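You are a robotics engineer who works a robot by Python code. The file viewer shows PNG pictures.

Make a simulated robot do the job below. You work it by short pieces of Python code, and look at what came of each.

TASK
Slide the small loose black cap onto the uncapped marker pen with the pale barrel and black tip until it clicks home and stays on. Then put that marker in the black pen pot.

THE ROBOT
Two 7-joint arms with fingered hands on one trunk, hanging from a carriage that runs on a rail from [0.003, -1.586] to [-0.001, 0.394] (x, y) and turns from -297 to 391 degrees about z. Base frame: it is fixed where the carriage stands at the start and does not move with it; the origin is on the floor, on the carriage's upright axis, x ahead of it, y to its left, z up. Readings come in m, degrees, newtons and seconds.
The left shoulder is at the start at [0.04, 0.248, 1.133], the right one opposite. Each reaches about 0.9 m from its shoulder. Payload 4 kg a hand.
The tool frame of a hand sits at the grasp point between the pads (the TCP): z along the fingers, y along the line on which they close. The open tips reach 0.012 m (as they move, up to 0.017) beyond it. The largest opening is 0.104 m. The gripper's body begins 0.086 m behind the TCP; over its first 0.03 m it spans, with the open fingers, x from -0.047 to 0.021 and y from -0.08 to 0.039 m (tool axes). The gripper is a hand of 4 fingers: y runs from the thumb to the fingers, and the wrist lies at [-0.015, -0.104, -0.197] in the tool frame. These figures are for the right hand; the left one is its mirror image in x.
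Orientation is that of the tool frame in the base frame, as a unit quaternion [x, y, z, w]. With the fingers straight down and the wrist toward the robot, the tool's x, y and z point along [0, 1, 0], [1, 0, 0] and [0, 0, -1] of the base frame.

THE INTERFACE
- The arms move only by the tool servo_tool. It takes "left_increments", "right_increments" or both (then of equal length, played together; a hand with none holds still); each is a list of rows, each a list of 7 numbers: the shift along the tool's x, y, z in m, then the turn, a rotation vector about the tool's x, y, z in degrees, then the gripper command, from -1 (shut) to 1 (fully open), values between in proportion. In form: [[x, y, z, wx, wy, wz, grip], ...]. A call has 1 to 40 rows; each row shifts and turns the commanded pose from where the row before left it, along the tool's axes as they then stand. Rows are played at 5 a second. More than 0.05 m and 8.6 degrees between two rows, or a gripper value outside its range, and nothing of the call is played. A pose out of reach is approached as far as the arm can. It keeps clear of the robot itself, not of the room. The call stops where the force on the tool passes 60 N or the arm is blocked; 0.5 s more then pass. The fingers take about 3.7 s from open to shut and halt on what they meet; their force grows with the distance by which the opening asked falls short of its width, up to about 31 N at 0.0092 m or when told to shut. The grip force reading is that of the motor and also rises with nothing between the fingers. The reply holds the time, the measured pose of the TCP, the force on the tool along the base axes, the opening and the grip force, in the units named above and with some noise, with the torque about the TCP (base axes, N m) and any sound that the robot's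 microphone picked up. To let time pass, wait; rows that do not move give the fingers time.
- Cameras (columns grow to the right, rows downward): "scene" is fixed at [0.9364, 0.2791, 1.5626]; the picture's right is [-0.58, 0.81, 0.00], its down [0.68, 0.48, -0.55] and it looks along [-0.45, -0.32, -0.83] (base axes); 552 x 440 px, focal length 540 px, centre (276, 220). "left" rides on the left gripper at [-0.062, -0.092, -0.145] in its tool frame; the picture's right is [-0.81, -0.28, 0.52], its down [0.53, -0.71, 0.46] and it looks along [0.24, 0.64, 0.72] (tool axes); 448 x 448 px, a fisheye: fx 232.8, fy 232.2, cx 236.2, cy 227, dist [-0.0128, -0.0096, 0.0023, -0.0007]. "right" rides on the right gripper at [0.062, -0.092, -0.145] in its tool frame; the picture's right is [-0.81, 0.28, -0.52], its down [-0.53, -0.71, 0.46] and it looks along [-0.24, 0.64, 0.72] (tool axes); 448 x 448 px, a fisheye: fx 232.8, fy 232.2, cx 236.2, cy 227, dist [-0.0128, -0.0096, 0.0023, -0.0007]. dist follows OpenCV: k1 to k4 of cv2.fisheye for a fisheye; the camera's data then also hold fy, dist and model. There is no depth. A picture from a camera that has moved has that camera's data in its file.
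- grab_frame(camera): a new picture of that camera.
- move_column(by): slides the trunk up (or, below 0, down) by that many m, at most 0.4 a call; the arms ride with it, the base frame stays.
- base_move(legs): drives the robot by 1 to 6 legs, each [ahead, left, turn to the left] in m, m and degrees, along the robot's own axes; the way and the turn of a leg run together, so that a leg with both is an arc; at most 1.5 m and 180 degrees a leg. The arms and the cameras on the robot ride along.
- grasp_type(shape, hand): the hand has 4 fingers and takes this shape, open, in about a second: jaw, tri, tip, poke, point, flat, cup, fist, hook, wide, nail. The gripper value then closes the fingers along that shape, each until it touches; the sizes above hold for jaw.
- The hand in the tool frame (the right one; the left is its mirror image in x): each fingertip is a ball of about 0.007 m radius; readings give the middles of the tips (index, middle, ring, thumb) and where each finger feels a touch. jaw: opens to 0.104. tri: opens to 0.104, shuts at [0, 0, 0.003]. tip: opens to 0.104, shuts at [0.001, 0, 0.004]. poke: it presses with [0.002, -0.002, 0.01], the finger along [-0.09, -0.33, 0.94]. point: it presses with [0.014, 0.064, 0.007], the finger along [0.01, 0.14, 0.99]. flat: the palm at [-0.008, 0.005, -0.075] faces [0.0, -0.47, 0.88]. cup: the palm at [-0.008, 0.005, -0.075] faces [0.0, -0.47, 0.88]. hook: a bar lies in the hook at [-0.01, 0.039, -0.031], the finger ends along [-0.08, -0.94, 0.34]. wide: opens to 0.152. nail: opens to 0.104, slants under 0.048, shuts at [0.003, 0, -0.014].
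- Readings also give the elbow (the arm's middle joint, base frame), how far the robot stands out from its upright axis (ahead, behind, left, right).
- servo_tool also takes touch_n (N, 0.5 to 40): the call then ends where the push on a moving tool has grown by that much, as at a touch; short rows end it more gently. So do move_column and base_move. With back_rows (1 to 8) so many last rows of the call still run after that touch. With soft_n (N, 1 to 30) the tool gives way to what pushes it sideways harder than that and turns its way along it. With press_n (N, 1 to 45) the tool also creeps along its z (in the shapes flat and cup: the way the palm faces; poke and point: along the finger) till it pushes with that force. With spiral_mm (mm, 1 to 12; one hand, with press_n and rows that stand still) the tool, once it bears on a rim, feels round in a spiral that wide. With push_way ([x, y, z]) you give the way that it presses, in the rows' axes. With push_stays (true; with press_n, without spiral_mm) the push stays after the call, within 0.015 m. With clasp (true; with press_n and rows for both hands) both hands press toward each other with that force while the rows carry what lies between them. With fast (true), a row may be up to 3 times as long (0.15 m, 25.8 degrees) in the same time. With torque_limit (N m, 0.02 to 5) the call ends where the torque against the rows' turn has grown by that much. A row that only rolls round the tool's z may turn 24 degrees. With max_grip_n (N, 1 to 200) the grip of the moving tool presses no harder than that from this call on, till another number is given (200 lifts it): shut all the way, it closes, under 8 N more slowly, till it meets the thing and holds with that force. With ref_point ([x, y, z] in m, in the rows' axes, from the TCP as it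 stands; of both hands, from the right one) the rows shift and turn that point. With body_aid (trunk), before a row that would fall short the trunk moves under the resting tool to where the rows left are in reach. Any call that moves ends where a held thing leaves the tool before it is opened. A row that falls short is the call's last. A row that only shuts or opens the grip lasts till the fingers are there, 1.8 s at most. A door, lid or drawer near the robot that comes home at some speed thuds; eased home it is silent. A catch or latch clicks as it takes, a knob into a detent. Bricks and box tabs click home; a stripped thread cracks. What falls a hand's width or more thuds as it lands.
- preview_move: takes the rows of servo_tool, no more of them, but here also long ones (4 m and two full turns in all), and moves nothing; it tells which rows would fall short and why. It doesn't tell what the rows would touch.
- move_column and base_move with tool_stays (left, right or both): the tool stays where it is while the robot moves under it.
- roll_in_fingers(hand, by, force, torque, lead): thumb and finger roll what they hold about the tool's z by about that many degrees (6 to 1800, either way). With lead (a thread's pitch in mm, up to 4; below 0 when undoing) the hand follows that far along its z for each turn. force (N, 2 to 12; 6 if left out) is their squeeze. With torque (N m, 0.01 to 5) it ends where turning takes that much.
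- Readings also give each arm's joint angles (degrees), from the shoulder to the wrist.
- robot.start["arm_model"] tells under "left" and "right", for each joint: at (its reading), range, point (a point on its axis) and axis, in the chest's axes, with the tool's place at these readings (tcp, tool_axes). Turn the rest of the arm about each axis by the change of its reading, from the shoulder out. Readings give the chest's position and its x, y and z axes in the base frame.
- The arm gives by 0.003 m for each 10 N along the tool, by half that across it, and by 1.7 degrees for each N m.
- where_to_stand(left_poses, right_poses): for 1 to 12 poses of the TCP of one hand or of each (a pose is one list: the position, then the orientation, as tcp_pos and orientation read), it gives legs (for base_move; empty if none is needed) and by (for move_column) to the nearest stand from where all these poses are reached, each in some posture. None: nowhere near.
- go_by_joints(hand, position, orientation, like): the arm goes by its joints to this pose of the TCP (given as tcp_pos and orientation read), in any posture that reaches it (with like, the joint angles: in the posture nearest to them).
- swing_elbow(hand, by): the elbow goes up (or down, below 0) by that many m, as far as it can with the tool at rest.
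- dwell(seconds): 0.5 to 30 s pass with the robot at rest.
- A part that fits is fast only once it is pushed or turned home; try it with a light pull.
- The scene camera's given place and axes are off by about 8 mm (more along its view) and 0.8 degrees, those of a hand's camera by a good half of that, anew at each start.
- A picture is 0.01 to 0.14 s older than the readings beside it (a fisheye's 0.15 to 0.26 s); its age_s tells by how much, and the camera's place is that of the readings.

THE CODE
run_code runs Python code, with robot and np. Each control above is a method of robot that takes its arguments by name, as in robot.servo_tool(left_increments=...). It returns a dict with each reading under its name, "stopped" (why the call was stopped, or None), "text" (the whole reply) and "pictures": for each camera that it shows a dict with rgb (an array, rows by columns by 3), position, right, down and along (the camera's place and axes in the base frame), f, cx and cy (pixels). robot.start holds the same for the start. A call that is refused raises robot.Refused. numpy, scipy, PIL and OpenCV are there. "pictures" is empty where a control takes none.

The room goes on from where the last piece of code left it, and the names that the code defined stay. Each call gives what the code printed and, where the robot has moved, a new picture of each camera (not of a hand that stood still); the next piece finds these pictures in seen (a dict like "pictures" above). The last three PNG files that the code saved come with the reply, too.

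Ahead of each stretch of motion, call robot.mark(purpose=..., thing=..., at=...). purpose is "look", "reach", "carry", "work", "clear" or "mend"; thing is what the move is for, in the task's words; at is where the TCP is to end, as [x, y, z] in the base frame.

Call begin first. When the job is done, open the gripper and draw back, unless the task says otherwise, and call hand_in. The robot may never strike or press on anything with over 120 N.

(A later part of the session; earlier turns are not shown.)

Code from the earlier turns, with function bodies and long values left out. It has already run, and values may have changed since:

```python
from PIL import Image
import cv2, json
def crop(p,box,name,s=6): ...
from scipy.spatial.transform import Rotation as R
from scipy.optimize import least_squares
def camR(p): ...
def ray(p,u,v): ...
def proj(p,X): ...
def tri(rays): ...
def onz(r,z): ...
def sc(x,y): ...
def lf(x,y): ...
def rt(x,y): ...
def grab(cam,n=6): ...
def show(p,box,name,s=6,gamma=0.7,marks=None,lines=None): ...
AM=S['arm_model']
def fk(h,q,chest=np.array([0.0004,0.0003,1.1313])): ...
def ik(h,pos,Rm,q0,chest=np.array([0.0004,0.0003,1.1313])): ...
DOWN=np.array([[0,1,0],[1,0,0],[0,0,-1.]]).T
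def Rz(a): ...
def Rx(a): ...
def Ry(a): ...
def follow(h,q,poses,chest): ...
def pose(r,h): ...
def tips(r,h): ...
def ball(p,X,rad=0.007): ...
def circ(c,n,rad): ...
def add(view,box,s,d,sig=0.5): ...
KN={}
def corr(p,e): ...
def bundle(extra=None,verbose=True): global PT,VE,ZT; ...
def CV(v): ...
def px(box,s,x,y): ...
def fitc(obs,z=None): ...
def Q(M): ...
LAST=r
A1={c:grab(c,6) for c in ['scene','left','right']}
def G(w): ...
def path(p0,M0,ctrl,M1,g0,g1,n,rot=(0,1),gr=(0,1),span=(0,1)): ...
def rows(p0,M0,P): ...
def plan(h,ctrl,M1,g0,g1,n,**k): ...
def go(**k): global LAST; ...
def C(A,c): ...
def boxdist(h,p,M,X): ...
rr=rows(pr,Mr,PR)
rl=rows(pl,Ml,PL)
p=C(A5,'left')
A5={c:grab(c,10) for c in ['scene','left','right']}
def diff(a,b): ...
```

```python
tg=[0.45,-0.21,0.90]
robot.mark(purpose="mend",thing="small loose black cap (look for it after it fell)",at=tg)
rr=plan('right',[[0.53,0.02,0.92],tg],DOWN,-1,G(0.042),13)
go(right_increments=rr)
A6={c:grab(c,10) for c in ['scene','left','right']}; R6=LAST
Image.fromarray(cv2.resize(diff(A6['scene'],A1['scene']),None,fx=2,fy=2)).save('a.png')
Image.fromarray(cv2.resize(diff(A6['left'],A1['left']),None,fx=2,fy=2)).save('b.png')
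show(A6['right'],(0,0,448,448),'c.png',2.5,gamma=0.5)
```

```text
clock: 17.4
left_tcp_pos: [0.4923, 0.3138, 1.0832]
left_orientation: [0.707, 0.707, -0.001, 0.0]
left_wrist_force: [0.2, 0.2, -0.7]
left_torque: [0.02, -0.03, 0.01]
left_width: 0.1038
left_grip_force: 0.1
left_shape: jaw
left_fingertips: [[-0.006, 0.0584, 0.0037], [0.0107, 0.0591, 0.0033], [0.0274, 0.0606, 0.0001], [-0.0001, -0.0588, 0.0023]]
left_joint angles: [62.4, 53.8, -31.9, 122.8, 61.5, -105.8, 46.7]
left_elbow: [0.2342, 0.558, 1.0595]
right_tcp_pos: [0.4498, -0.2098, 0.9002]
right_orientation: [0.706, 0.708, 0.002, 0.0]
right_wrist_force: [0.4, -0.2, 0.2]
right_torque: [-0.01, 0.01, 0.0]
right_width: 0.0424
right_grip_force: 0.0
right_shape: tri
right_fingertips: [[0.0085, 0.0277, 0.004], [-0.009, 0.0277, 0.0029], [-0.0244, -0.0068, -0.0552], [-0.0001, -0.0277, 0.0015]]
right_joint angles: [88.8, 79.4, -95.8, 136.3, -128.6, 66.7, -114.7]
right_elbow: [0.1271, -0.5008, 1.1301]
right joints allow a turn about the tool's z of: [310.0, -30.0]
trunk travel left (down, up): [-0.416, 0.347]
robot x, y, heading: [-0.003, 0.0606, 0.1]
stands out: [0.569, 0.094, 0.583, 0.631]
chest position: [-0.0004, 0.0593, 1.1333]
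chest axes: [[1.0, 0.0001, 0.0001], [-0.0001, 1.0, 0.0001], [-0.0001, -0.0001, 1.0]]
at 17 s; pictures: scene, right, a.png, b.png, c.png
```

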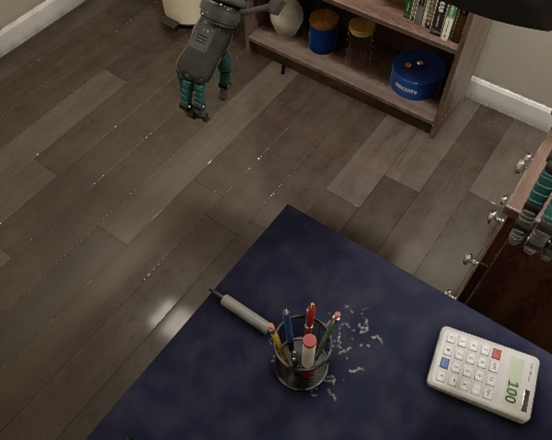

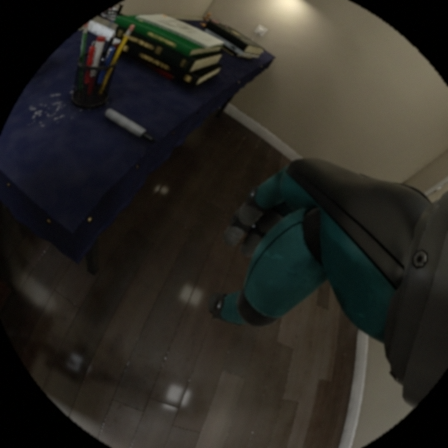

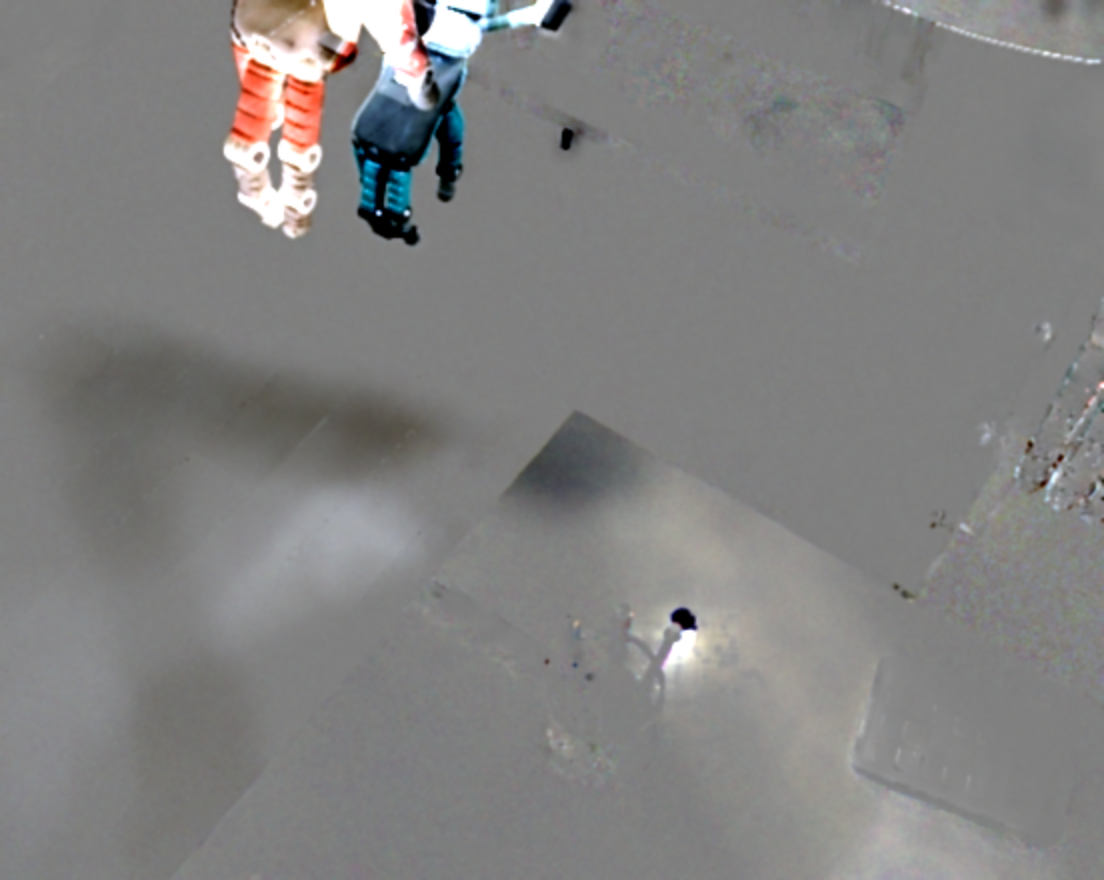

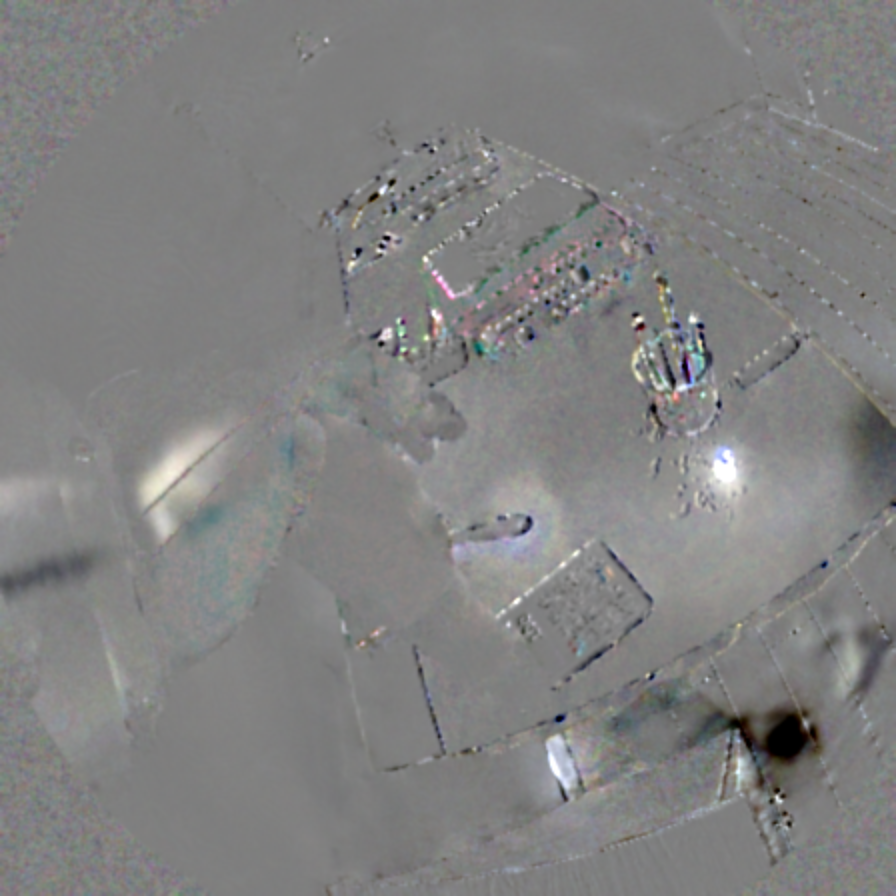

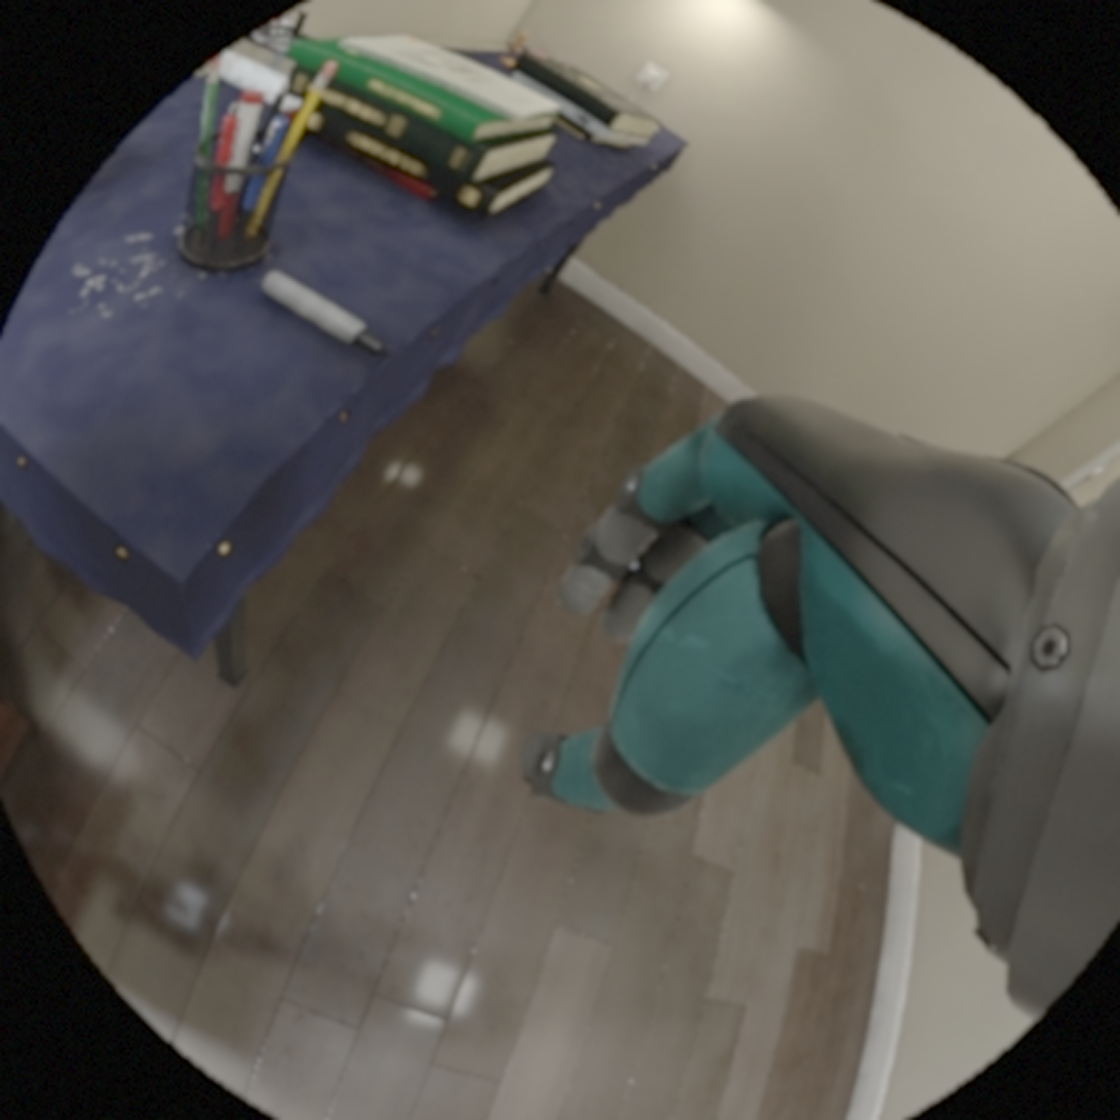

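```python
p=C(A6,'scene')
show(p,(235,0,335,100),'a.png',10,gamma=0.5)
show(p,(150,0,552,160),'b.png',3,gamma=0.5)
for uv in [(283,69),(247,50),(433,137),(468,97),(505,112),(190,27),(0,62),(60,22)]: print(uv,onz(ray(p,*uv),0.0087 if uv[0]==283 else 0))
```

```text
(283, 69) [-0.5408 -0.7576  0.0087]
(247, 50) [-0.5582 -0.9643  0.    ]
(433, 137) [-0.5673 -0.0661 -0.    ]
(468, 97) [-0.8477 -0.049   0.    ]
(505, 112) [-0.8543  0.1071  0.    ]
(190, 27) [-0.5347 -1.2745  0.    ]
(0, 62) [ 0.1241 -1.7926  0.    ]
(60, 22) [-0.2154 -1.7903  0.    ]
at 17 s; pictures: a.png, b.png
```

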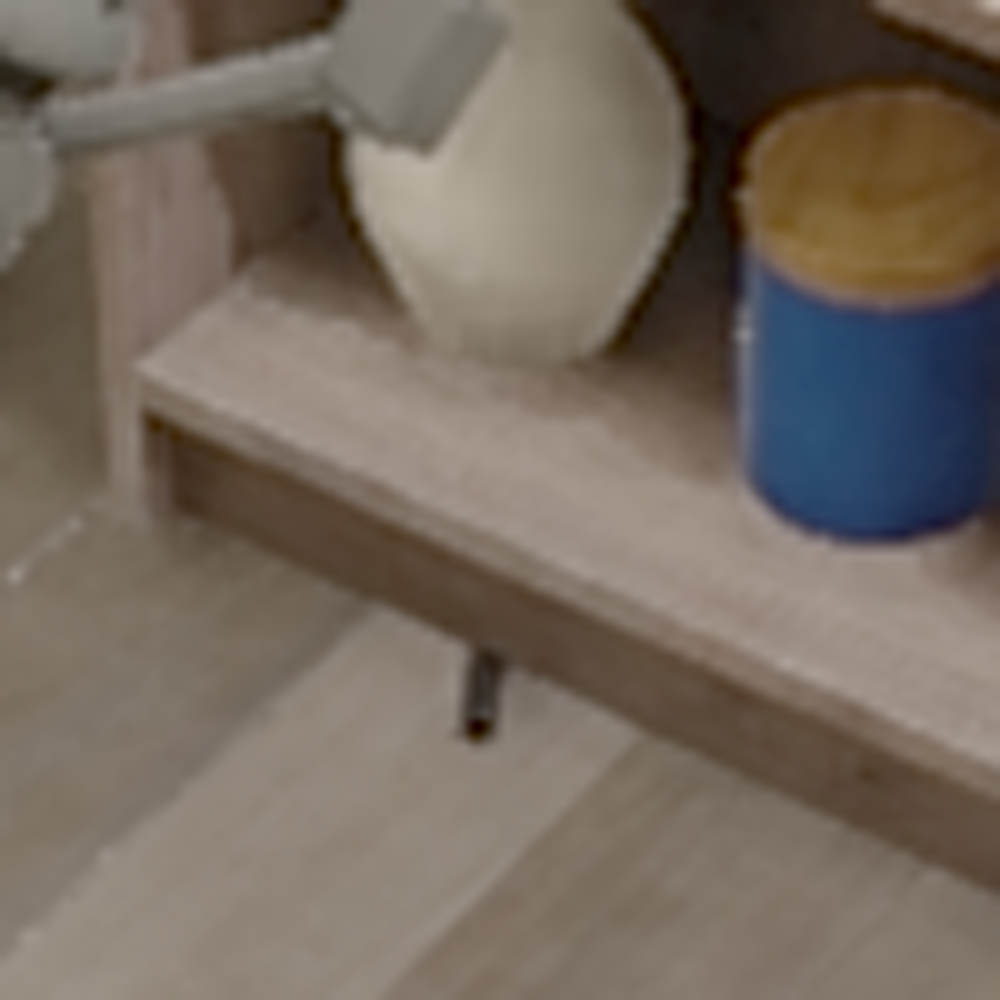

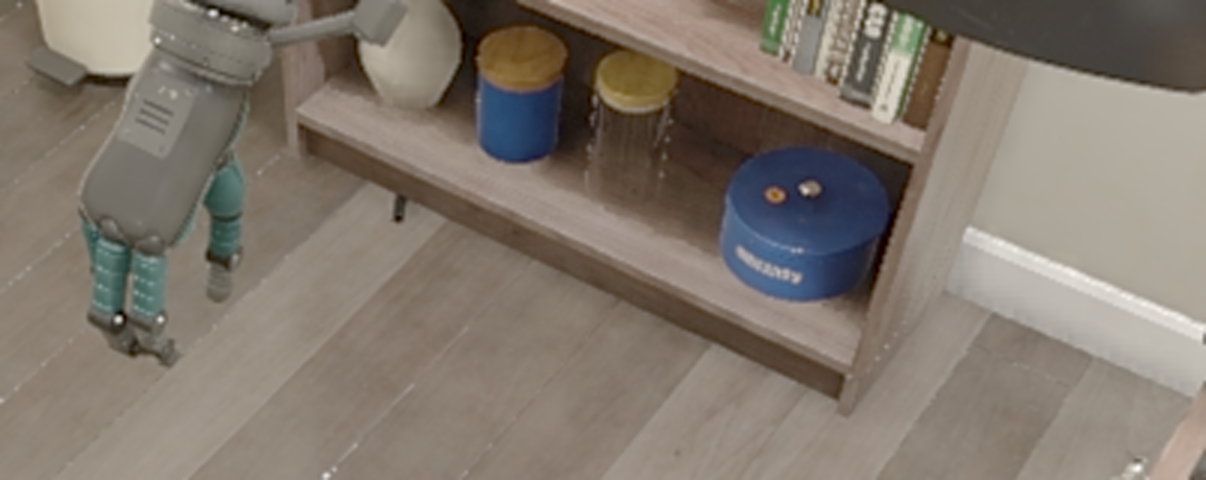

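```python
p=C(A6,'scene')
b=(235,0)
for n,(x,y),z in [('mouth',(477,725),.0087),('closed',(487,667),.0087),('plinth1',(190,518),0),('plinth2',(640,740),0),('plinth3',(990,888),0),('side',(140,530),0)]:
    print(n,onz(ray(p,*px(b,10,x,y)),z))
def onx(r,x):
    o,d=r;return o+d*(x-o[0])/d[0]
print('shelf edge',onx(ray(p,*px(b,10,140,372)),-0.545),onx(ray(p,*px(b,10,140,405)),-0.545),onx(ray(p,*px((150,0),3,920,153)),-0.555))
def fkb(h,q,c,hd):
    p_,M_,P_=fk(h,q,np.zeros(3));B=Rz(hd);return B@p_+c,B@M_,[B@x+c for x in P_]
MF=Rz(-63)@Rx(-38)@DOWN
for hd,cy in [(-60,-0.5),(-75,-0.55),(-90,-0.6),(-90,-0.5)]:
    c=np.array([0,cy,0.733]);B=Rz(hd)
    fin=B.T@(np.array([-0.533,-0.754,0.012])-c);print(hd,cy,fin)
    pre=B.T@(np.array([-0.42,-0.72,0.14])-c)
    q=np.array(LAST['right_joint angles'],float)
    p0,R0,_=fk('right',q,np.zeros(3))
    for nm,p1 in [('pre',pre),('fin',fin)]:
        R1_=B.T@MF;rv=R.from_matrix(R0.T@R1_).as_rotvec()
        for t in np.linspace(0,1,12)[1:]:
            q,e=ik('right',p0+(p1-p0)*t,R0@R.from_rotvec(rv*t).as_matrix(),q,np.zeros(3))
        P_=fkb('right',q,c,hd)[2]
        print('  ',nm,np.round(q),round(e,1),'elbow',P_[3],'wrist',P_[5]);p0,R0=p1,R1_
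```

```text
mouth [-0.5235 -0.7495  0.0087]
closed [-0.5556 -0.7671  0.0087]
plinth1 [-0.5678 -0.9356  0.    ]
plinth2 [-0.564  -0.6935  0.    ]
plinth3 [-0.5736 -0.5241 -0.    ]
side [-0.5488 -0.9487  0.    ]
shelf edge [-0.545  -0.9403  0.0889] [-0.545  -0.9414  0.0716] [-0.555  -0.0833  0.4098]
-60 -0.5 [-0.0465 -0.5886 -0.721 ]
   pre [  84.  147. -147.  117. -164.    9. -168.] 179.2 elbow [-0.4924 -0.5254  0.7339] wrist [-0.4683 -0.7198  0.4403]
   fin [  96.  147. -147.   98. -162.    4. -172.] 224.7 elbow [-0.4897 -0.5301  0.6795] wrist [-0.5432 -0.737   0.3986]
-75 -0.55 [ 0.0591 -0.5676 -0.721 ]
   pre [  85.  145. -147.  122. -164.    6. -172.] 170.2 elbow [-0.489  -0.4558  0.7297] wrist [-0.4829 -0.6669  0.4469]
   fin [  94.  143. -147.  106. -164.    1. -172.] 228.1 elbow [-0.4955 -0.4691  0.692 ] wrist [-0.5546 -0.6757  0.4121]
-90 -0.6 [ 0.154 -0.533 -0.721]
   pre [  84.  128. -147.  122. -164.    6. -172.] 169.8 elbow [-0.5145 -0.452   0.7275] wrist [-0.4917 -0.6566  0.4409]
   fin [  83.  113. -147.  104. -159.   -3. -172.] 228.1 elbow [-0.5527 -0.5242  0.7208] wrist [-0.575  -0.6857  0.4078]
-90 -0.5 [ 0.254 -0.533 -0.721]
   pre [ -58.   57.    5.  109. -164.   15. -172.] 127.4 elbow [-0.5221 -0.4093  0.6139] wrist [-0.4655 -0.6518  0.3639]
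   fin [ -15.   51.  -33.   56. -164.  -14. -172.] 101.2 elbow [-0.489  -0.5074  0.5157] wrist [-0.5634 -0.6621  0.2073]
at 17 s; pictures: none, as the robot has not moved
```

```python
def rodr(a,t):
    K=np.array([[0,-a[2],a[1]],[a[2],0,-a[0]],[-a[1],a[0],0]]);return np.eye(3)+np.sin(t)*K+(1-np.cos(t))*K@K
AX={h:[np.array(a)/np.linalg.norm(a) for a in AM[h]['axis']] for h in AM};AP={h:np.array(AM[h]['point']) for h in AM}
def fk(h,q,chest=np.zeros(3)):
    m=AM[h];M=np.eye(3);t=np.zeros(3);P=[]
    for i in range(7):
        p=AP[h][i];P.append(M@p+t+chest);Rm=rodr(AX[h][i],np.radians(q[i]-m['at'][i]));t=t+M@(p-Rm@p);M=M@Rm
    return M@np.array(m['tcp'])+t+chest,M@np.array(m['tool_axes']).T,P
def ikall(h,pos,Rm,n=10,seed=0):
    rg=np.array(AM[h]['range']);rng=np.random.default_rng(seed);out=[]
    mid=rg.mean(1);half=(rg[:,1]-rg[:,0])/2
    def f(q):
        p,r,_=fk(h,q);return np.r_[(p-pos)*1000,(r-Rm).ravel()*200,((q-mid)/half)**3*2]
    for i in range(n):
        s=least_squares(f,mid+half*rng.uniform(-.8,.8,7),bounds=(rg[:,0],rg[:,1]),max_nfev=60)
        if np.linalg.norm(s.fun[:12])<2 and not any(np.abs(s.x-o).max()<25 for o in out): out.append(s.x)
    return out
opts={'R ring-in':('right',Rz(-61)@Rx(-38)@DOWN,[(-60,-0.5),(-90,-0.5),(-120,-0.6)]),
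'R index-in':('right',Rz(119)@Rx(30)@DOWN,[(-120,-0.85),(-150,-1.0)]),
'L ring-in':('left',Rz(119)@Rx(45)@DOWN,[(90,-1.0),(120,-0.95)]),
'L index-in':('left',Rz(-61)@Rx(-35)@DOWN,[(120,-0.6),(150,-0.45)])}
for k,(h,M,st) in opts.items():
    for hd,cy in st:
        c=np.array([0,cy,0.72]);B=Rz(hd)
        for q in ikall(h,B.T@(np.array([-0.533,-0.754,0.012])-c),B.T@M,8):
            P_=fkb(h,q,c,hd)[2];print(k,hd,cy,np.round(q),'elbow',np.round(P_[3],2),'wrist',np.round(P_[5],2))
```

```text
R ring-in -60 -0.5 [-32.  51. -67.  59. 113.  64. -49.] elbow [-0.45 -0.68  0.52] wrist [-0.49 -0.61  0.18]
R ring-in -60 -0.5 [ -18.   -9.   91.   59.   90.  -51. -162.] elbow [-0.23 -0.56  0.41] wrist [-0.49 -0.61  0.18]
R ring-in -60 -0.5 [-40.  -1.  49.  59. -38.  31.   3.] elbow [-0.31 -0.5   0.46] wrist [-0.49 -0.61  0.18]
R ring-in -60 -0.5 [  -9.   -7.  108.   59. -105.   59.   16.] elbow [-0.21 -0.6   0.4 ] wrist [-0.49 -0.61  0.18]
R ring-in -90 -0.5 [-13.  55. -56.  67.  95.  36. -69.] elbow [-0.5  -0.51  0.51] wrist [-0.49 -0.61  0.18]
R ring-in -90 -0.5 [ -18.   -1.   47.   67.   85.  -35. -151.] elbow [-0.26 -0.46  0.4 ] wrist [-0.49 -0.61  0.18]
R ring-in -90 -0.5 [-30.  19.  15.  67. -42.  15.  11.] elbow [-0.36 -0.41  0.44] wrist [-0.49 -0.61  0.18]
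R ring-in -90 -0.5 [   7.  -11.   89.   67. -127.   58.   17.] elbow [-0.21 -0.58  0.4 ] wrist [-0.49 -0.61  0.18]
R ring-in -120 -0.6 [  6.  47. -62.  64.  60.  18. -58.] elbow [-0.44 -0.44  0.48] wrist [-0.49 -0.61  0.18]
R ring-in -120 -0.6 [ -10.    4.   24.   64.   77.  -39. -150.] elbow [-0.25 -0.47  0.4 ] wrist [-0.49 -0.61  0.18]
R ring-in -120 -0.6 [-10.  33. -22.  64. -36.  13.   9.] elbow [-0.37 -0.41  0.44] wrist [-0.49 -0.61  0.18]
R ring-in -120 -0.6 [   2.  -11.   54.   63. -126.   54.   20.] elbow [-0.22 -0.55  0.4 ] wrist [-0.49 -0.61  0.18]
R index-in -120 -0.85 [-31.  18.  -3.  78. 142.  59. -13.] elbow [-0.25 -0.6   0.44] wrist [-0.38 -0.79  0.18]
R index-in -120 -0.85 [ 38. -18. 135.  78.  71. -20. -72.] elbow [-0.25 -0.96  0.46] wrist [-0.38 -0.79  0.18]
R index-in -120 -0.85 [  30.   49. -120.   78. -162.   69.   45.] elbow [-0.48 -0.74  0.51] wrist [-0.38 -0.79  0.18]
R index-in -120 -0.85 [  17.   52. -100.   78.   10.  -71. -143.] elbow [-0.47 -0.7   0.5 ] wrist [-0.38 -0.79  0.18]
R index-in -150 -1.0 [-17.  25. -13.  70. 140.  44. -28.] elbow [-0.17 -0.66  0.43] wrist [-0.38 -0.79  0.18]
R index-in -150 -1.0 [ 39. -18. 125.  70.  54. -26. -76.] elbow [-0.28 -0.97  0.46] wrist [-0.38 -0.79  0.18]
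R index-in -150 -1.0 [-17.   3.  16.  70. -52. -30. 130.] elbow [-0.12 -0.75  0.4 ] wrist [-0.38 -0.79  0.18]
R index-in -150 -1.0 [  40.  -18.  126.   70. -126.   27.  103.] elbow [-0.29 -0.97  0.47] wrist [-0.38 -0.79  0.18]
R index-in -150 -1.0 [-17.   3.  16.  70. 128.  30. -50.] elbow [-0.12 -0.75  0.4 ] wrist [-0.38 -0.79  0.18]
R index-in -150 -1.0 [  32.   47. -112.   70.   -2.  -60. -158.] elbow [-0.37 -0.68  0.51] wrist [-0.38 -0.79  0.18]
L ring-in 90 -1.0 [ -18.   20.   -8.   67.  129.   55. -118.] elbow [-0.35 -1.02  0.42] wrist [-0.37 -0.78  0.16]
L ring-in 90 -1.0 [ -10.  -10.   38.   67.   93.   28. -134.] elbow [-0.21 -0.99  0.4 ] wrist [-0.37 -0.78  0.16]
L ring-in 90 -1.0 [-10. -10.  39.  67. -88. -28.  46.] elbow [-0.21 -0.99  0.4 ] wrist [-0.37 -0.78  0.16]
L ring-in 90 -1.0 [ 35. -19. 120.  67. -83.  22. -24.] elbow [-0.17 -0.79  0.45] wrist [-0.37 -0.78  0.16]
L ring-in 90 -1.0 [  40.   41. -130.   67. -164.   71.  -66.] elbow [-0.44 -0.81  0.51] wrist [-0.37 -0.78  0.16]
L ring-in 120 -0.95 [   2.   12.  -26.   55.  120.   47. -127.] elbow [-0.3  -1.03  0.4 ] wrist [-0.37 -0.78  0.16]
L ring-in 120 -0.95 [  1.  11. -23.  55. -63. -46.  52.] elbow [-0.29 -1.03  0.4 ] wrist [-0.37 -0.78  0.16]
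L ring-in 120 -0.95 [  46.  -23.  132.   55. -100.   36.  -46.] elbow [-0.25 -0.81  0.49] wrist [-0.37 -0.78  0.16]
L ring-in 120 -0.95 [  50.   17. -143.   55. -164.   64.  -79.] elbow [-0.41 -0.88  0.5 ] wrist [-0.37 -0.78  0.16]
L index-in 120 -0.6 [ -4.  -8.  45.  62. 125.  73.  -8.] elbow [-0.22 -0.68  0.39] wrist [-0.47 -0.6   0.16]
L index-in 120 -0.6 [  45.   -5.  141.   62. -158.  -29. -172.] elbow [-0.34 -0.5   0.47] wrist [-0.47 -0.6   0.16]
L index-in 120 -0.6 [ 32. -14. 114.  62.  64.  40. -11.] elbow [-0.27 -0.52  0.44] wrist [-0.47 -0.6   0.16]
L index-in 120 -0.6 [  24.   48.  -99.   62. -121.   70.   51.] elbow [-0.47 -0.72  0.5 ] wrist [-0.47 -0.6   0.16]
L index-in 150 -0.45 [  6.  -2.  31.  50. 117.  63. -14.] elbow [-0.21 -0.62  0.4 ] wrist [-0.47 -0.6   0.16]
L index-in 150 -0.45 [ 28. -15.  89.  49.  60.  40. -13.] elbow [-0.26 -0.52  0.44] wrist [-0.47 -0.6   0.16]
L index-in 150 -0.45 [  36.   35. -110.   49. -132.   70.   34.] elbow [-0.38 -0.71  0.49] wrist [-0.47 -0.6   0.16]
L index-in 150 -0.45 [  32.   36.  -99.   49.   41.  -72. -149.] elbow [-0.37 -0.72  0.48] wrist [-0.47 -0.6   0.16]
at 17 s; pictures: none, as the robot has not moved
```

```python
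hd,cy=-75,-0.5
c=np.array([0,cy,0.725]);B=Rz(hd)
MF=Rz(-61)@Rx(-40)@DOWN
PRE=np.array([-0.445,-0.705,0.12])
qf,e=ik('right',B.T@(np.array([-0.533,-0.754,0.012])-c),B.T@MF,np.array([-35,10,35,62,-40,25,5.]),np.zeros(3));print(qf,e,fkb('right',qf,c,hd)[2][3])
qp,e=ik('right',B.T@(PRE-c),B.T@MF,qf,np.zeros(3));print(qp,e,fkb('right',qp,c,hd)[2][3])
ch=np.array(LAST['chest position']);q0=np.array(LAST['right_joint angles'])
for t in np.linspace(0,1,11):
    p_,M_,P_=fk('right',q0+(qp-q0)*t,ch);print(np.round(p_,2),'elbow',np.round(P_[3],2),'wrist',np.round(P_[5],2),'cam',np.round(p_+M_@[0.062,-0.092,-0.145],2))
tgt=ch+B.T@(PRE-c);Mt=B.T@MF
rr=plan('right',[tgt],Mt,G(0.042),G(0.042),16)
print(robot.preview_move(right_increments=rr)['text'])
```

```text
[-35.323    5.9683  35.7941  63.4034 -40.3872  24.4214   2.0011] 0.0008159931956260831 [-0.322  -0.4567  0.4488]
[-59.5391  -5.2114  27.2492 101.3956 -40.2169  10.5164   6.3909] 0.008057814801497986 [-0.2833 -0.3422  0.537 ]
[ 0.45 -0.21  0.9 ] elbow [ 0.13 -0.5   1.13] wrist [ 0.35 -0.22  1.1 ] cam [ 0.36 -0.15  1.05]
[ 0.44 -0.11  0.88] elbow [ 0.17 -0.49  1.1 ] wrist [ 0.36 -0.19  1.08] cam [ 0.37 -0.1   1.05]
[ 0.42 -0.02  0.88] elbow [ 0.2  -0.46  1.05] wrist [ 0.37 -0.16  1.05] cam [ 0.39 -0.07  1.06]
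[0.41 0.05 0.91] elbow [ 0.2  -0.44  0.99] wrist [ 0.38 -0.14  1.03] cam [ 0.42 -0.06  1.06]
[0.42 0.09 0.94] elbow [ 0.18 -0.41  0.93] wrist [ 0.39 -0.13  1.  ] cam [ 0.45 -0.07  1.03]
[0.46 0.07 0.96] elbow [ 0.13 -0.37  0.88] wrist [ 0.39 -0.14  0.95] cam [ 0.48 -0.11  0.97]
[0.5  0.01 0.93] elbow [ 0.07 -0.33  0.84] wrist [ 0.37 -0.17  0.89] cam [ 0.47 -0.16  0.87]
[ 0.52 -0.09  0.84] elbow [-0.01 -0.3   0.83] wrist [ 0.33 -0.21  0.82] cam [ 0.41 -0.21  0.76]
[ 0.46 -0.21  0.71] elbow [-0.09 -0.26  0.84] wrist [ 0.25 -0.26  0.74] cam [ 0.29 -0.25  0.66]
[ 0.32 -0.33  0.59] elbow [-0.17 -0.22  0.88] wrist [ 0.12 -0.3   0.69] cam [ 0.14 -0.29  0.6 ]
[ 0.08 -0.42  0.53] elbow [-0.23 -0.17  0.95] wrist [-0.05 -0.34  0.69] cam [-0.04 -0.31  0.6 ]
right hand would fall short: row 4, 5, 6, 7, 8, 9, 10, 11, 12, 13, 14, 15, 16 (row 4: joint 4 at its end (1 is at the shoulder); short by 0.017 m and 1.0 degrees; another posture of the arm reaches the last pose; with body_aid the robot looks for a place from which the rows are in reach)
right fingertips at the last pose, as now bent (base frame): [[0.108, -0.415, 0.521], [0.112, -0.428, 0.533], [0.072, -0.411, 0.588], [0.055, -0.434, 0.529]]
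at 17 s; pictures: scene
```

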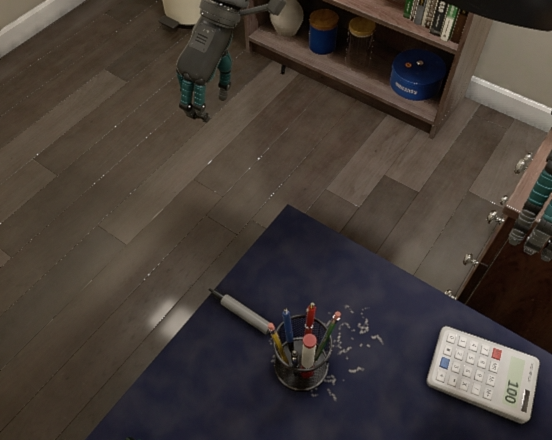

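```python
hd,cy=-60,-0.37
c=np.array([0,cy,0.725]);B=Rz(hd)
qf,e=ik('right',B.T@(np.array([-0.533,-0.754,0.012])-c),B.T@MF,np.array([-25,10,45,50,-50,30,5.]),np.zeros(3));print(qf,e,fkb('right',qf,c,hd)[2][3])
qp,e2=ik('right',B.T@(PRE-c),B.T@MF,qf,np.zeros(3));print(qp,e2,fkb('right',qp,c,hd)[2][3])
assert e<1 and e2<1 and qf[3]>35
robot.mark(purpose="mend",thing="small loose black cap (fetch it from the floor)",at=[-0.533,-0.754,0.012])
LAST=robot.base_move(legs=[[0,cy-0.06,0],[0,0,hd]]);print(LAST['text'])
```

```text
[-28.8608   6.5783  48.6345  55.2341 -47.2875  22.9207  10.1125] 0.002857621950433106 [-0.3153 -0.4406  0.4352]
[-55.2992  -3.4943  32.6004  98.5628 -41.3949   1.6795  17.5627] 0.01180381634344392 [-0.3184 -0.3086  0.5187]
clock: 22.6
left_tcp_pos: [0.4696, -0.663, 1.0819]
left_orientation: [0.965, 0.264, 0.0, 0.001]
left_wrist_force: [-0.1, -0.9, -0.1]
left_torque: [0.0, 0.01, -0.03]
left_width: 0.1038
left_grip_force: 0.1
left_shape: jaw
left_fingertips: [[-0.006, 0.0584, 0.0037], [0.0107, 0.0591, 0.0033], [0.0274, 0.0606, 0.0001], [-0.0001, -0.0588, 0.0023]]
left_joint angles: [62.5, 53.7, -32.0, 122.8, 61.5, -105.9, 46.6]
left_elbow: [0.55, -0.3164, 1.0609]
right_tcp_pos: [-0.0013, -0.8924, 0.9003]
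right_orientation: [0.964, 0.264, 0.001, 0.002]
right_wrist_force: [0.3, 0.6, 0.4]
right_torque: [0.04, -0.02, 0.0]
right_width: 0.0425
right_grip_force: 0.1
right_shape: tri
right_fingertips: [[0.0085, 0.0277, 0.004], [-0.009, 0.0277, 0.0029], [-0.0244, -0.0068, -0.0552], [-0.0001, -0.0277, 0.0015]]
right_joint angles: [88.8, 79.4, -95.8, 136.3, -128.7, 66.8, -114.6]
right_elbow: [-0.4166, -0.7634, 1.129]
trunk travel left (down, up): [-0.416, 0.347]
robot x, y, heading: [-0.0003, -0.3685, -59.4]
stands out: [0.569, 0.094, 0.583, 0.631]
chest position: [0.0012, -0.3682, 1.1335]
chest axes: [[0.5085, -0.861, 0.0], [0.861, 0.5085, -0.0001], [0.0001, 0.0001, 1.0]]
at 23 s; pictures: scene, right, left
```

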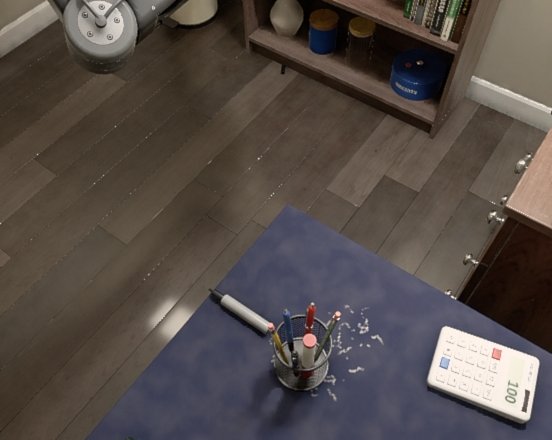

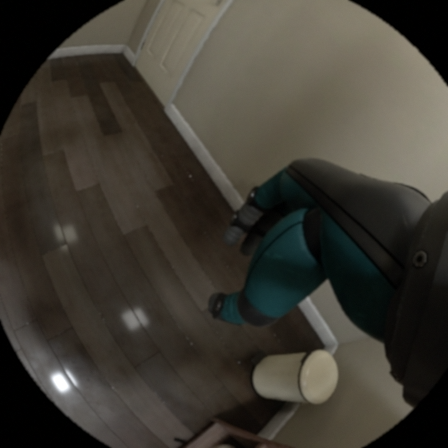

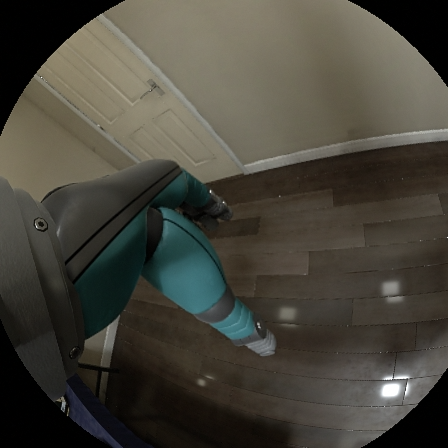

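```python
A7={c:grab(c,8) for c in ['scene','right']}; R7=LAST
hd=-59.43;B=Rz(hd);ch=np.array(LAST['chest position']);lo=ch-[0,0,0.40]
MID=np.array([-0.38,-0.73,0.51])
qm,e=ik('right',B.T@(MID-ch),B.T@MF,np.array([-40,-5,50,85,-60,25,25.]),np.zeros(3));print(qm,e)
q0=np.array(LAST['right_joint angles'])
a0=pose(LAST,'right')[0];u=(MID-a0)/np.linalg.norm(MID-a0)
for t in np.linspace(0,1,11):
    p_,M_,P_=fkb('right',q0+(qm-q0)*t,ch,hd);print(np.round(p_,2),round(np.linalg.norm(np.cross(p_-a0,u)),2),'elbow',np.round(P_[3],2),'wrist',np.round(P_[5],2))
q=qm
for t in np.linspace(0,1,5):
    X=(MID-[0,0,.4])*(1-t)+t*np.array([-0.533,-0.754,0.012])
    q,e=ik('right',B.T@(X-lo),B.T@MF,q,np.zeros(3));print(np.round(q),round(e,1),fkb('right',q,lo,hd)[2][3])
show(A7['right'],(140,380,300,448),'a.png',7,gamma=0.5)
```

```text
[-49.8173  -6.1767  27.8953  99.0996 -53.5404  -4.5905  24.2409] 0.013922396686260963
[-0.   -0.89  0.9 ] 0.0 elbow [-0.42 -0.77  1.13] wrist [-0.07 -0.81  1.1 ]
[ 0.08 -0.84  0.89] 0.09 elbow [-0.38 -0.79  1.1 ] wrist [-0.03 -0.81  1.08]
[ 0.16 -0.79  0.9 ] 0.18 elbow [-0.35 -0.81  1.06] wrist [ 0.01 -0.81  1.07]
[ 0.22 -0.75  0.94] 0.23 elbow [-0.32 -0.8   1.  ] wrist [ 0.03 -0.81  1.05]
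[ 0.26 -0.75  0.98] 0.24 elbow [-0.3  -0.77  0.94] wrist [ 0.04 -0.81  1.02]
[ 0.26 -0.81  1.  ] 0.19 elbow [-0.29 -0.72  0.89] wrist [ 0.04 -0.82  0.98]
[ 0.22 -0.89  0.97] 0.13 elbow [-0.29 -0.65  0.85] wrist [ 0.01 -0.83  0.92]
[ 0.13 -0.96  0.87] 0.12 elbow [-0.29 -0.57  0.82] wrist [-0.04 -0.82  0.85]
[-0.   -0.97  0.73] 0.16 elbow [-0.29 -0.48  0.83] wrist [-0.12 -0.78  0.76]
[-0.18 -0.9   0.59] 0.13 elbow [-0.3  -0.4   0.85] wrist [-0.22 -0.7   0.7 ]
[-0.38 -0.73  0.51] 0.0 elbow [-0.29 -0.32  0.9 ] wrist [-0.33 -0.58  0.67]
[-50.  -6.  28.  99. -54.  -5.  24.] 0.0 [-0.2915 -0.3203  0.5036]
[-45.  -5.  34.  90. -54.   3.  23.] 0.0 [-0.2898 -0.3413  0.4854]
[-39.  -3.  40.  80. -53.  10.  20.] 0.0 [-0.2904 -0.369   0.467 ]
[-33.   1.  46.  67. -51.  17.  15.] 0.0 [-0.2964 -0.4048  0.4507]
[-26.   7.  52.  51. -49.  25.   8.] 0.0 [-0.3097 -0.453   0.4391]
at 23 s; pictures: a.png
```

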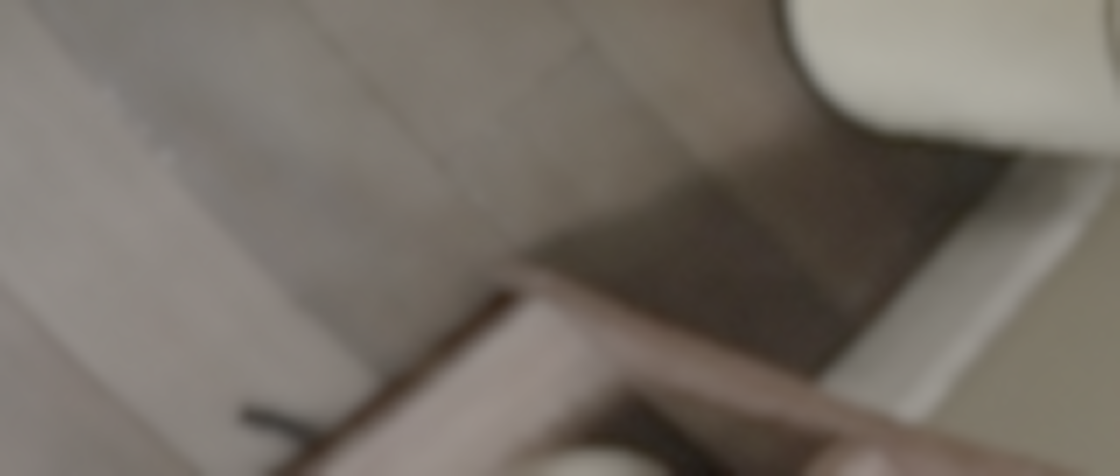

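```python
MID=np.array([-0.41,-0.73,0.47])
qm,e=ik('right',B.T@(MID-ch),B.T@MF,np.array([-30,-10,70,80,-70,35,25.]),np.zeros(3));print(qm,e,fkb('right',qm,ch,hd)[2][3])
try:
    LAST=robot.go_by_joints(hand='right',position=list(map(float,MID)),orientation=Q(MF),like=list(map(float,qm)));print(LAST['text'])
    LAST=robot.grasp_type(shape='tip',hand='right');print(LAST['text'])
except robot.Refused as ex: print('refused',ex)
```

```text
[-27.8161 -20.5674  58.2447  87.0762 -92.533   21.9883  38.7153] 0.01420369160324088 [-0.1821 -0.37    0.8491]
clock: 28.3
left_tcp_pos: [0.472, -0.6609, 1.0829]
left_orientation: [0.965, 0.264, 0.0, 0.001]
left_wrist_force: [0.5, -0.4, -0.1]
left_torque: [0.01, -0.03, 0.05]
left_width: 0.1038
left_grip_force: 0.1
left_shape: jaw
left_fingertips: [[-0.006, 0.0584, 0.0037], [0.0107, 0.0591, 0.0033], [0.0274, 0.0606, 0.0001], [-0.0001, -0.0588, 0.0023]]
left_joint angles: [62.4, 53.8, -31.9, 122.8, 61.5, -105.8, 46.7]
left_elbow: [0.5503, -0.3157, 1.0612]
right_tcp_pos: [-0.4082, -0.7302, 0.4689]
right_orientation: [0.91, 0.237, -0.329, 0.087]
right_wrist_force: [0.1, 0.1, -0.2]
right_torque: [-0.03, 0.01, -0.01]
right_width: 0.0425
right_grip_force: 0.0
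right_shape: tri
right_fingertips: [[0.0085, 0.0277, 0.004], [-0.009, 0.0277, 0.0029], [-0.0244, -0.0068, -0.0552], [-0.0001, -0.0277, 0.0015]]
right_joint angles: [-51.4, 40.5, -14.1, 86.9, -69.4, -43.5, 89.3]
right_elbow: [-0.4612, -0.4791, 0.9497]
trunk travel left (down, up): [-0.416, 0.347]
robot x, y, heading: [-0.0003, -0.3686, -59.4]
stands out: [0.569, 0.22, 0.583, 0.559]
chest position: [0.0015, -0.3681, 1.1337]
chest axes: [[0.5094, -0.8606, 0.0], [0.8606, 0.5094, 0.0001], [-0.0001, 0.0, 1.0]]
clock: 29.2
left_tcp_pos: [0.4719, -0.6609, 1.0827]
left_orientation: [0.965, 0.264, 0.0, 0.001]
left_wrist_force: [0.4, 0.0, 0.5]
left_torque: [0.0, 0.01, 0.01]
left_width: 0.1038
left_grip_force: 0.0
left_shape: jaw
left_fingertips: [[-0.006, 0.0584, 0.0037], [0.0107, 0.0591, 0.0033], [0.0274, 0.0606, 0.0001], [-0.0001, -0.0588, 0.0023]]
left_joint angles: [62.4, 53.8, -31.9, 122.8, 61.5, -105.8, 46.7]
left_elbow: [0.5503, -0.3157, 1.0612]
right_tcp_pos: [-0.4079, -0.7305, 0.4689]
right_orientation: [0.909, 0.238, -0.33, 0.087]
right_wrist_force: [0.4, 0.3, 0.1]
right_torque: [-0.01, 0.02, -0.02]
right_width: 0.0949
right_grip_force: 0.1
right_shape: tip
right_fingertips: [[0.0007, 0.0559, 0.0035], [-0.0087, -0.003, -0.0433], [-0.0244, -0.0068, -0.0552], [0.0001, -0.0578, 0.0022]]
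right_joint angles: [-51.3, 40.5, -14.2, 86.9, -69.4, -43.5, 89.2]
right_elbow: [-0.4612, -0.4791, 0.9497]
trunk travel left (down, up): [-0.416, 0.347]
robot x, y, heading: [-0.0003, -0.3686, -59.4]
stands out: [0.568, 0.22, 0.583, 0.552]
chest position: [0.0013, -0.3682, 1.1337]
chest axes: [[0.5094, -0.8606, 0.0], [0.8606, 0.5094, 0.0], [0.0, 0.0, 1.0]]
at 30 s; pictures: scene, right
```

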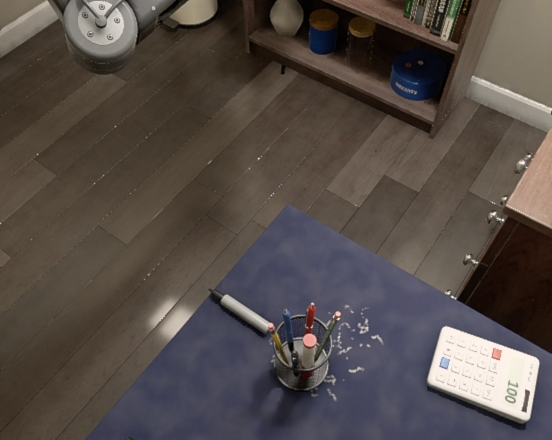

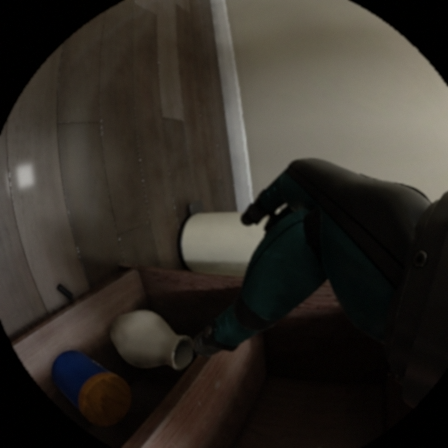

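```python
LAST=robot.swing_elbow(hand='right',by=-0.10);print(LAST['text'])
A8={c:grab(c,10) for c in ['scene','right']}; R8=LAST
p=C(A8,'right')
L=[proj(p,np.array([[x,y,z] for y in np.linspace(-0.95,-0.4,20)])) for x,z in [(-0.547,0.089),(-0.566,0),(-0.547,0.41)]]
show(p,(0,220,280,448),'a.png',4,gamma=0.45,lines=L,marks=proj(p,np.array([[-0.5235,-0.7495,0.0087],[-0.5556,-0.7671,0.0087]])))
show(p,(35,260,115,330),'b.png',12,gamma=0.45)
```

```text
clock: 33.7
left_tcp_pos: [0.4721, -0.6609, 1.0829]
left_orientation: [0.965, 0.264, 0.0, 0.001]
left_wrist_force: [-0.2, 0.2, 0.3]
left_torque: [0.01, -0.01, 0.0]
left_width: 0.1038
left_grip_force: 0.0
left_shape: jaw
left_fingertips: [[-0.006, 0.0584, 0.0037], [0.0107, 0.0591, 0.0033], [0.0274, 0.0606, 0.0001], [-0.0001, -0.0588, 0.0023]]
left_joint angles: [62.4, 53.8, -31.9, 122.8, 61.5, -105.8, 46.7]
left_elbow: [0.5503, -0.3157, 1.0612]
right_tcp_pos: [-0.4077, -0.73, 0.469]
right_orientation: [0.911, 0.235, -0.329, 0.086]
right_wrist_force: [0.5, -0.1, 0.2]
right_torque: [0.01, -0.04, 0.02]
right_width: 0.0957
right_grip_force: 0.0
right_shape: tip
right_fingertips: [[-0.0007, 0.0566, 0.0029], [-0.0096, -0.0036, -0.0474], [-0.0244, -0.0068, -0.0552], [-0.0002, -0.059, 0.001]]
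right_joint angles: [-45.9, -1.5, 28.4, 87.1, -134.6, -4.9, 108.0]
right_elbow: [-0.3072, -0.3485, 0.8885]
right hand out of reach, approached as far as the arm can: row 1
trunk travel left (down, up): [-0.416, 0.347]
robot x, y, heading: [-0.0003, -0.3685, -59.4]
stands out: [0.569, 0.255, 0.583, 0.552]
chest position: [0.0016, -0.3681, 1.1337]
chest axes: [[0.5094, -0.8606, 0.0001], [0.8606, 0.5094, 0.0002], [-0.0002, -0.0001, 1.0]]
at 45 s; pictures: scene, a.png, b.png
```

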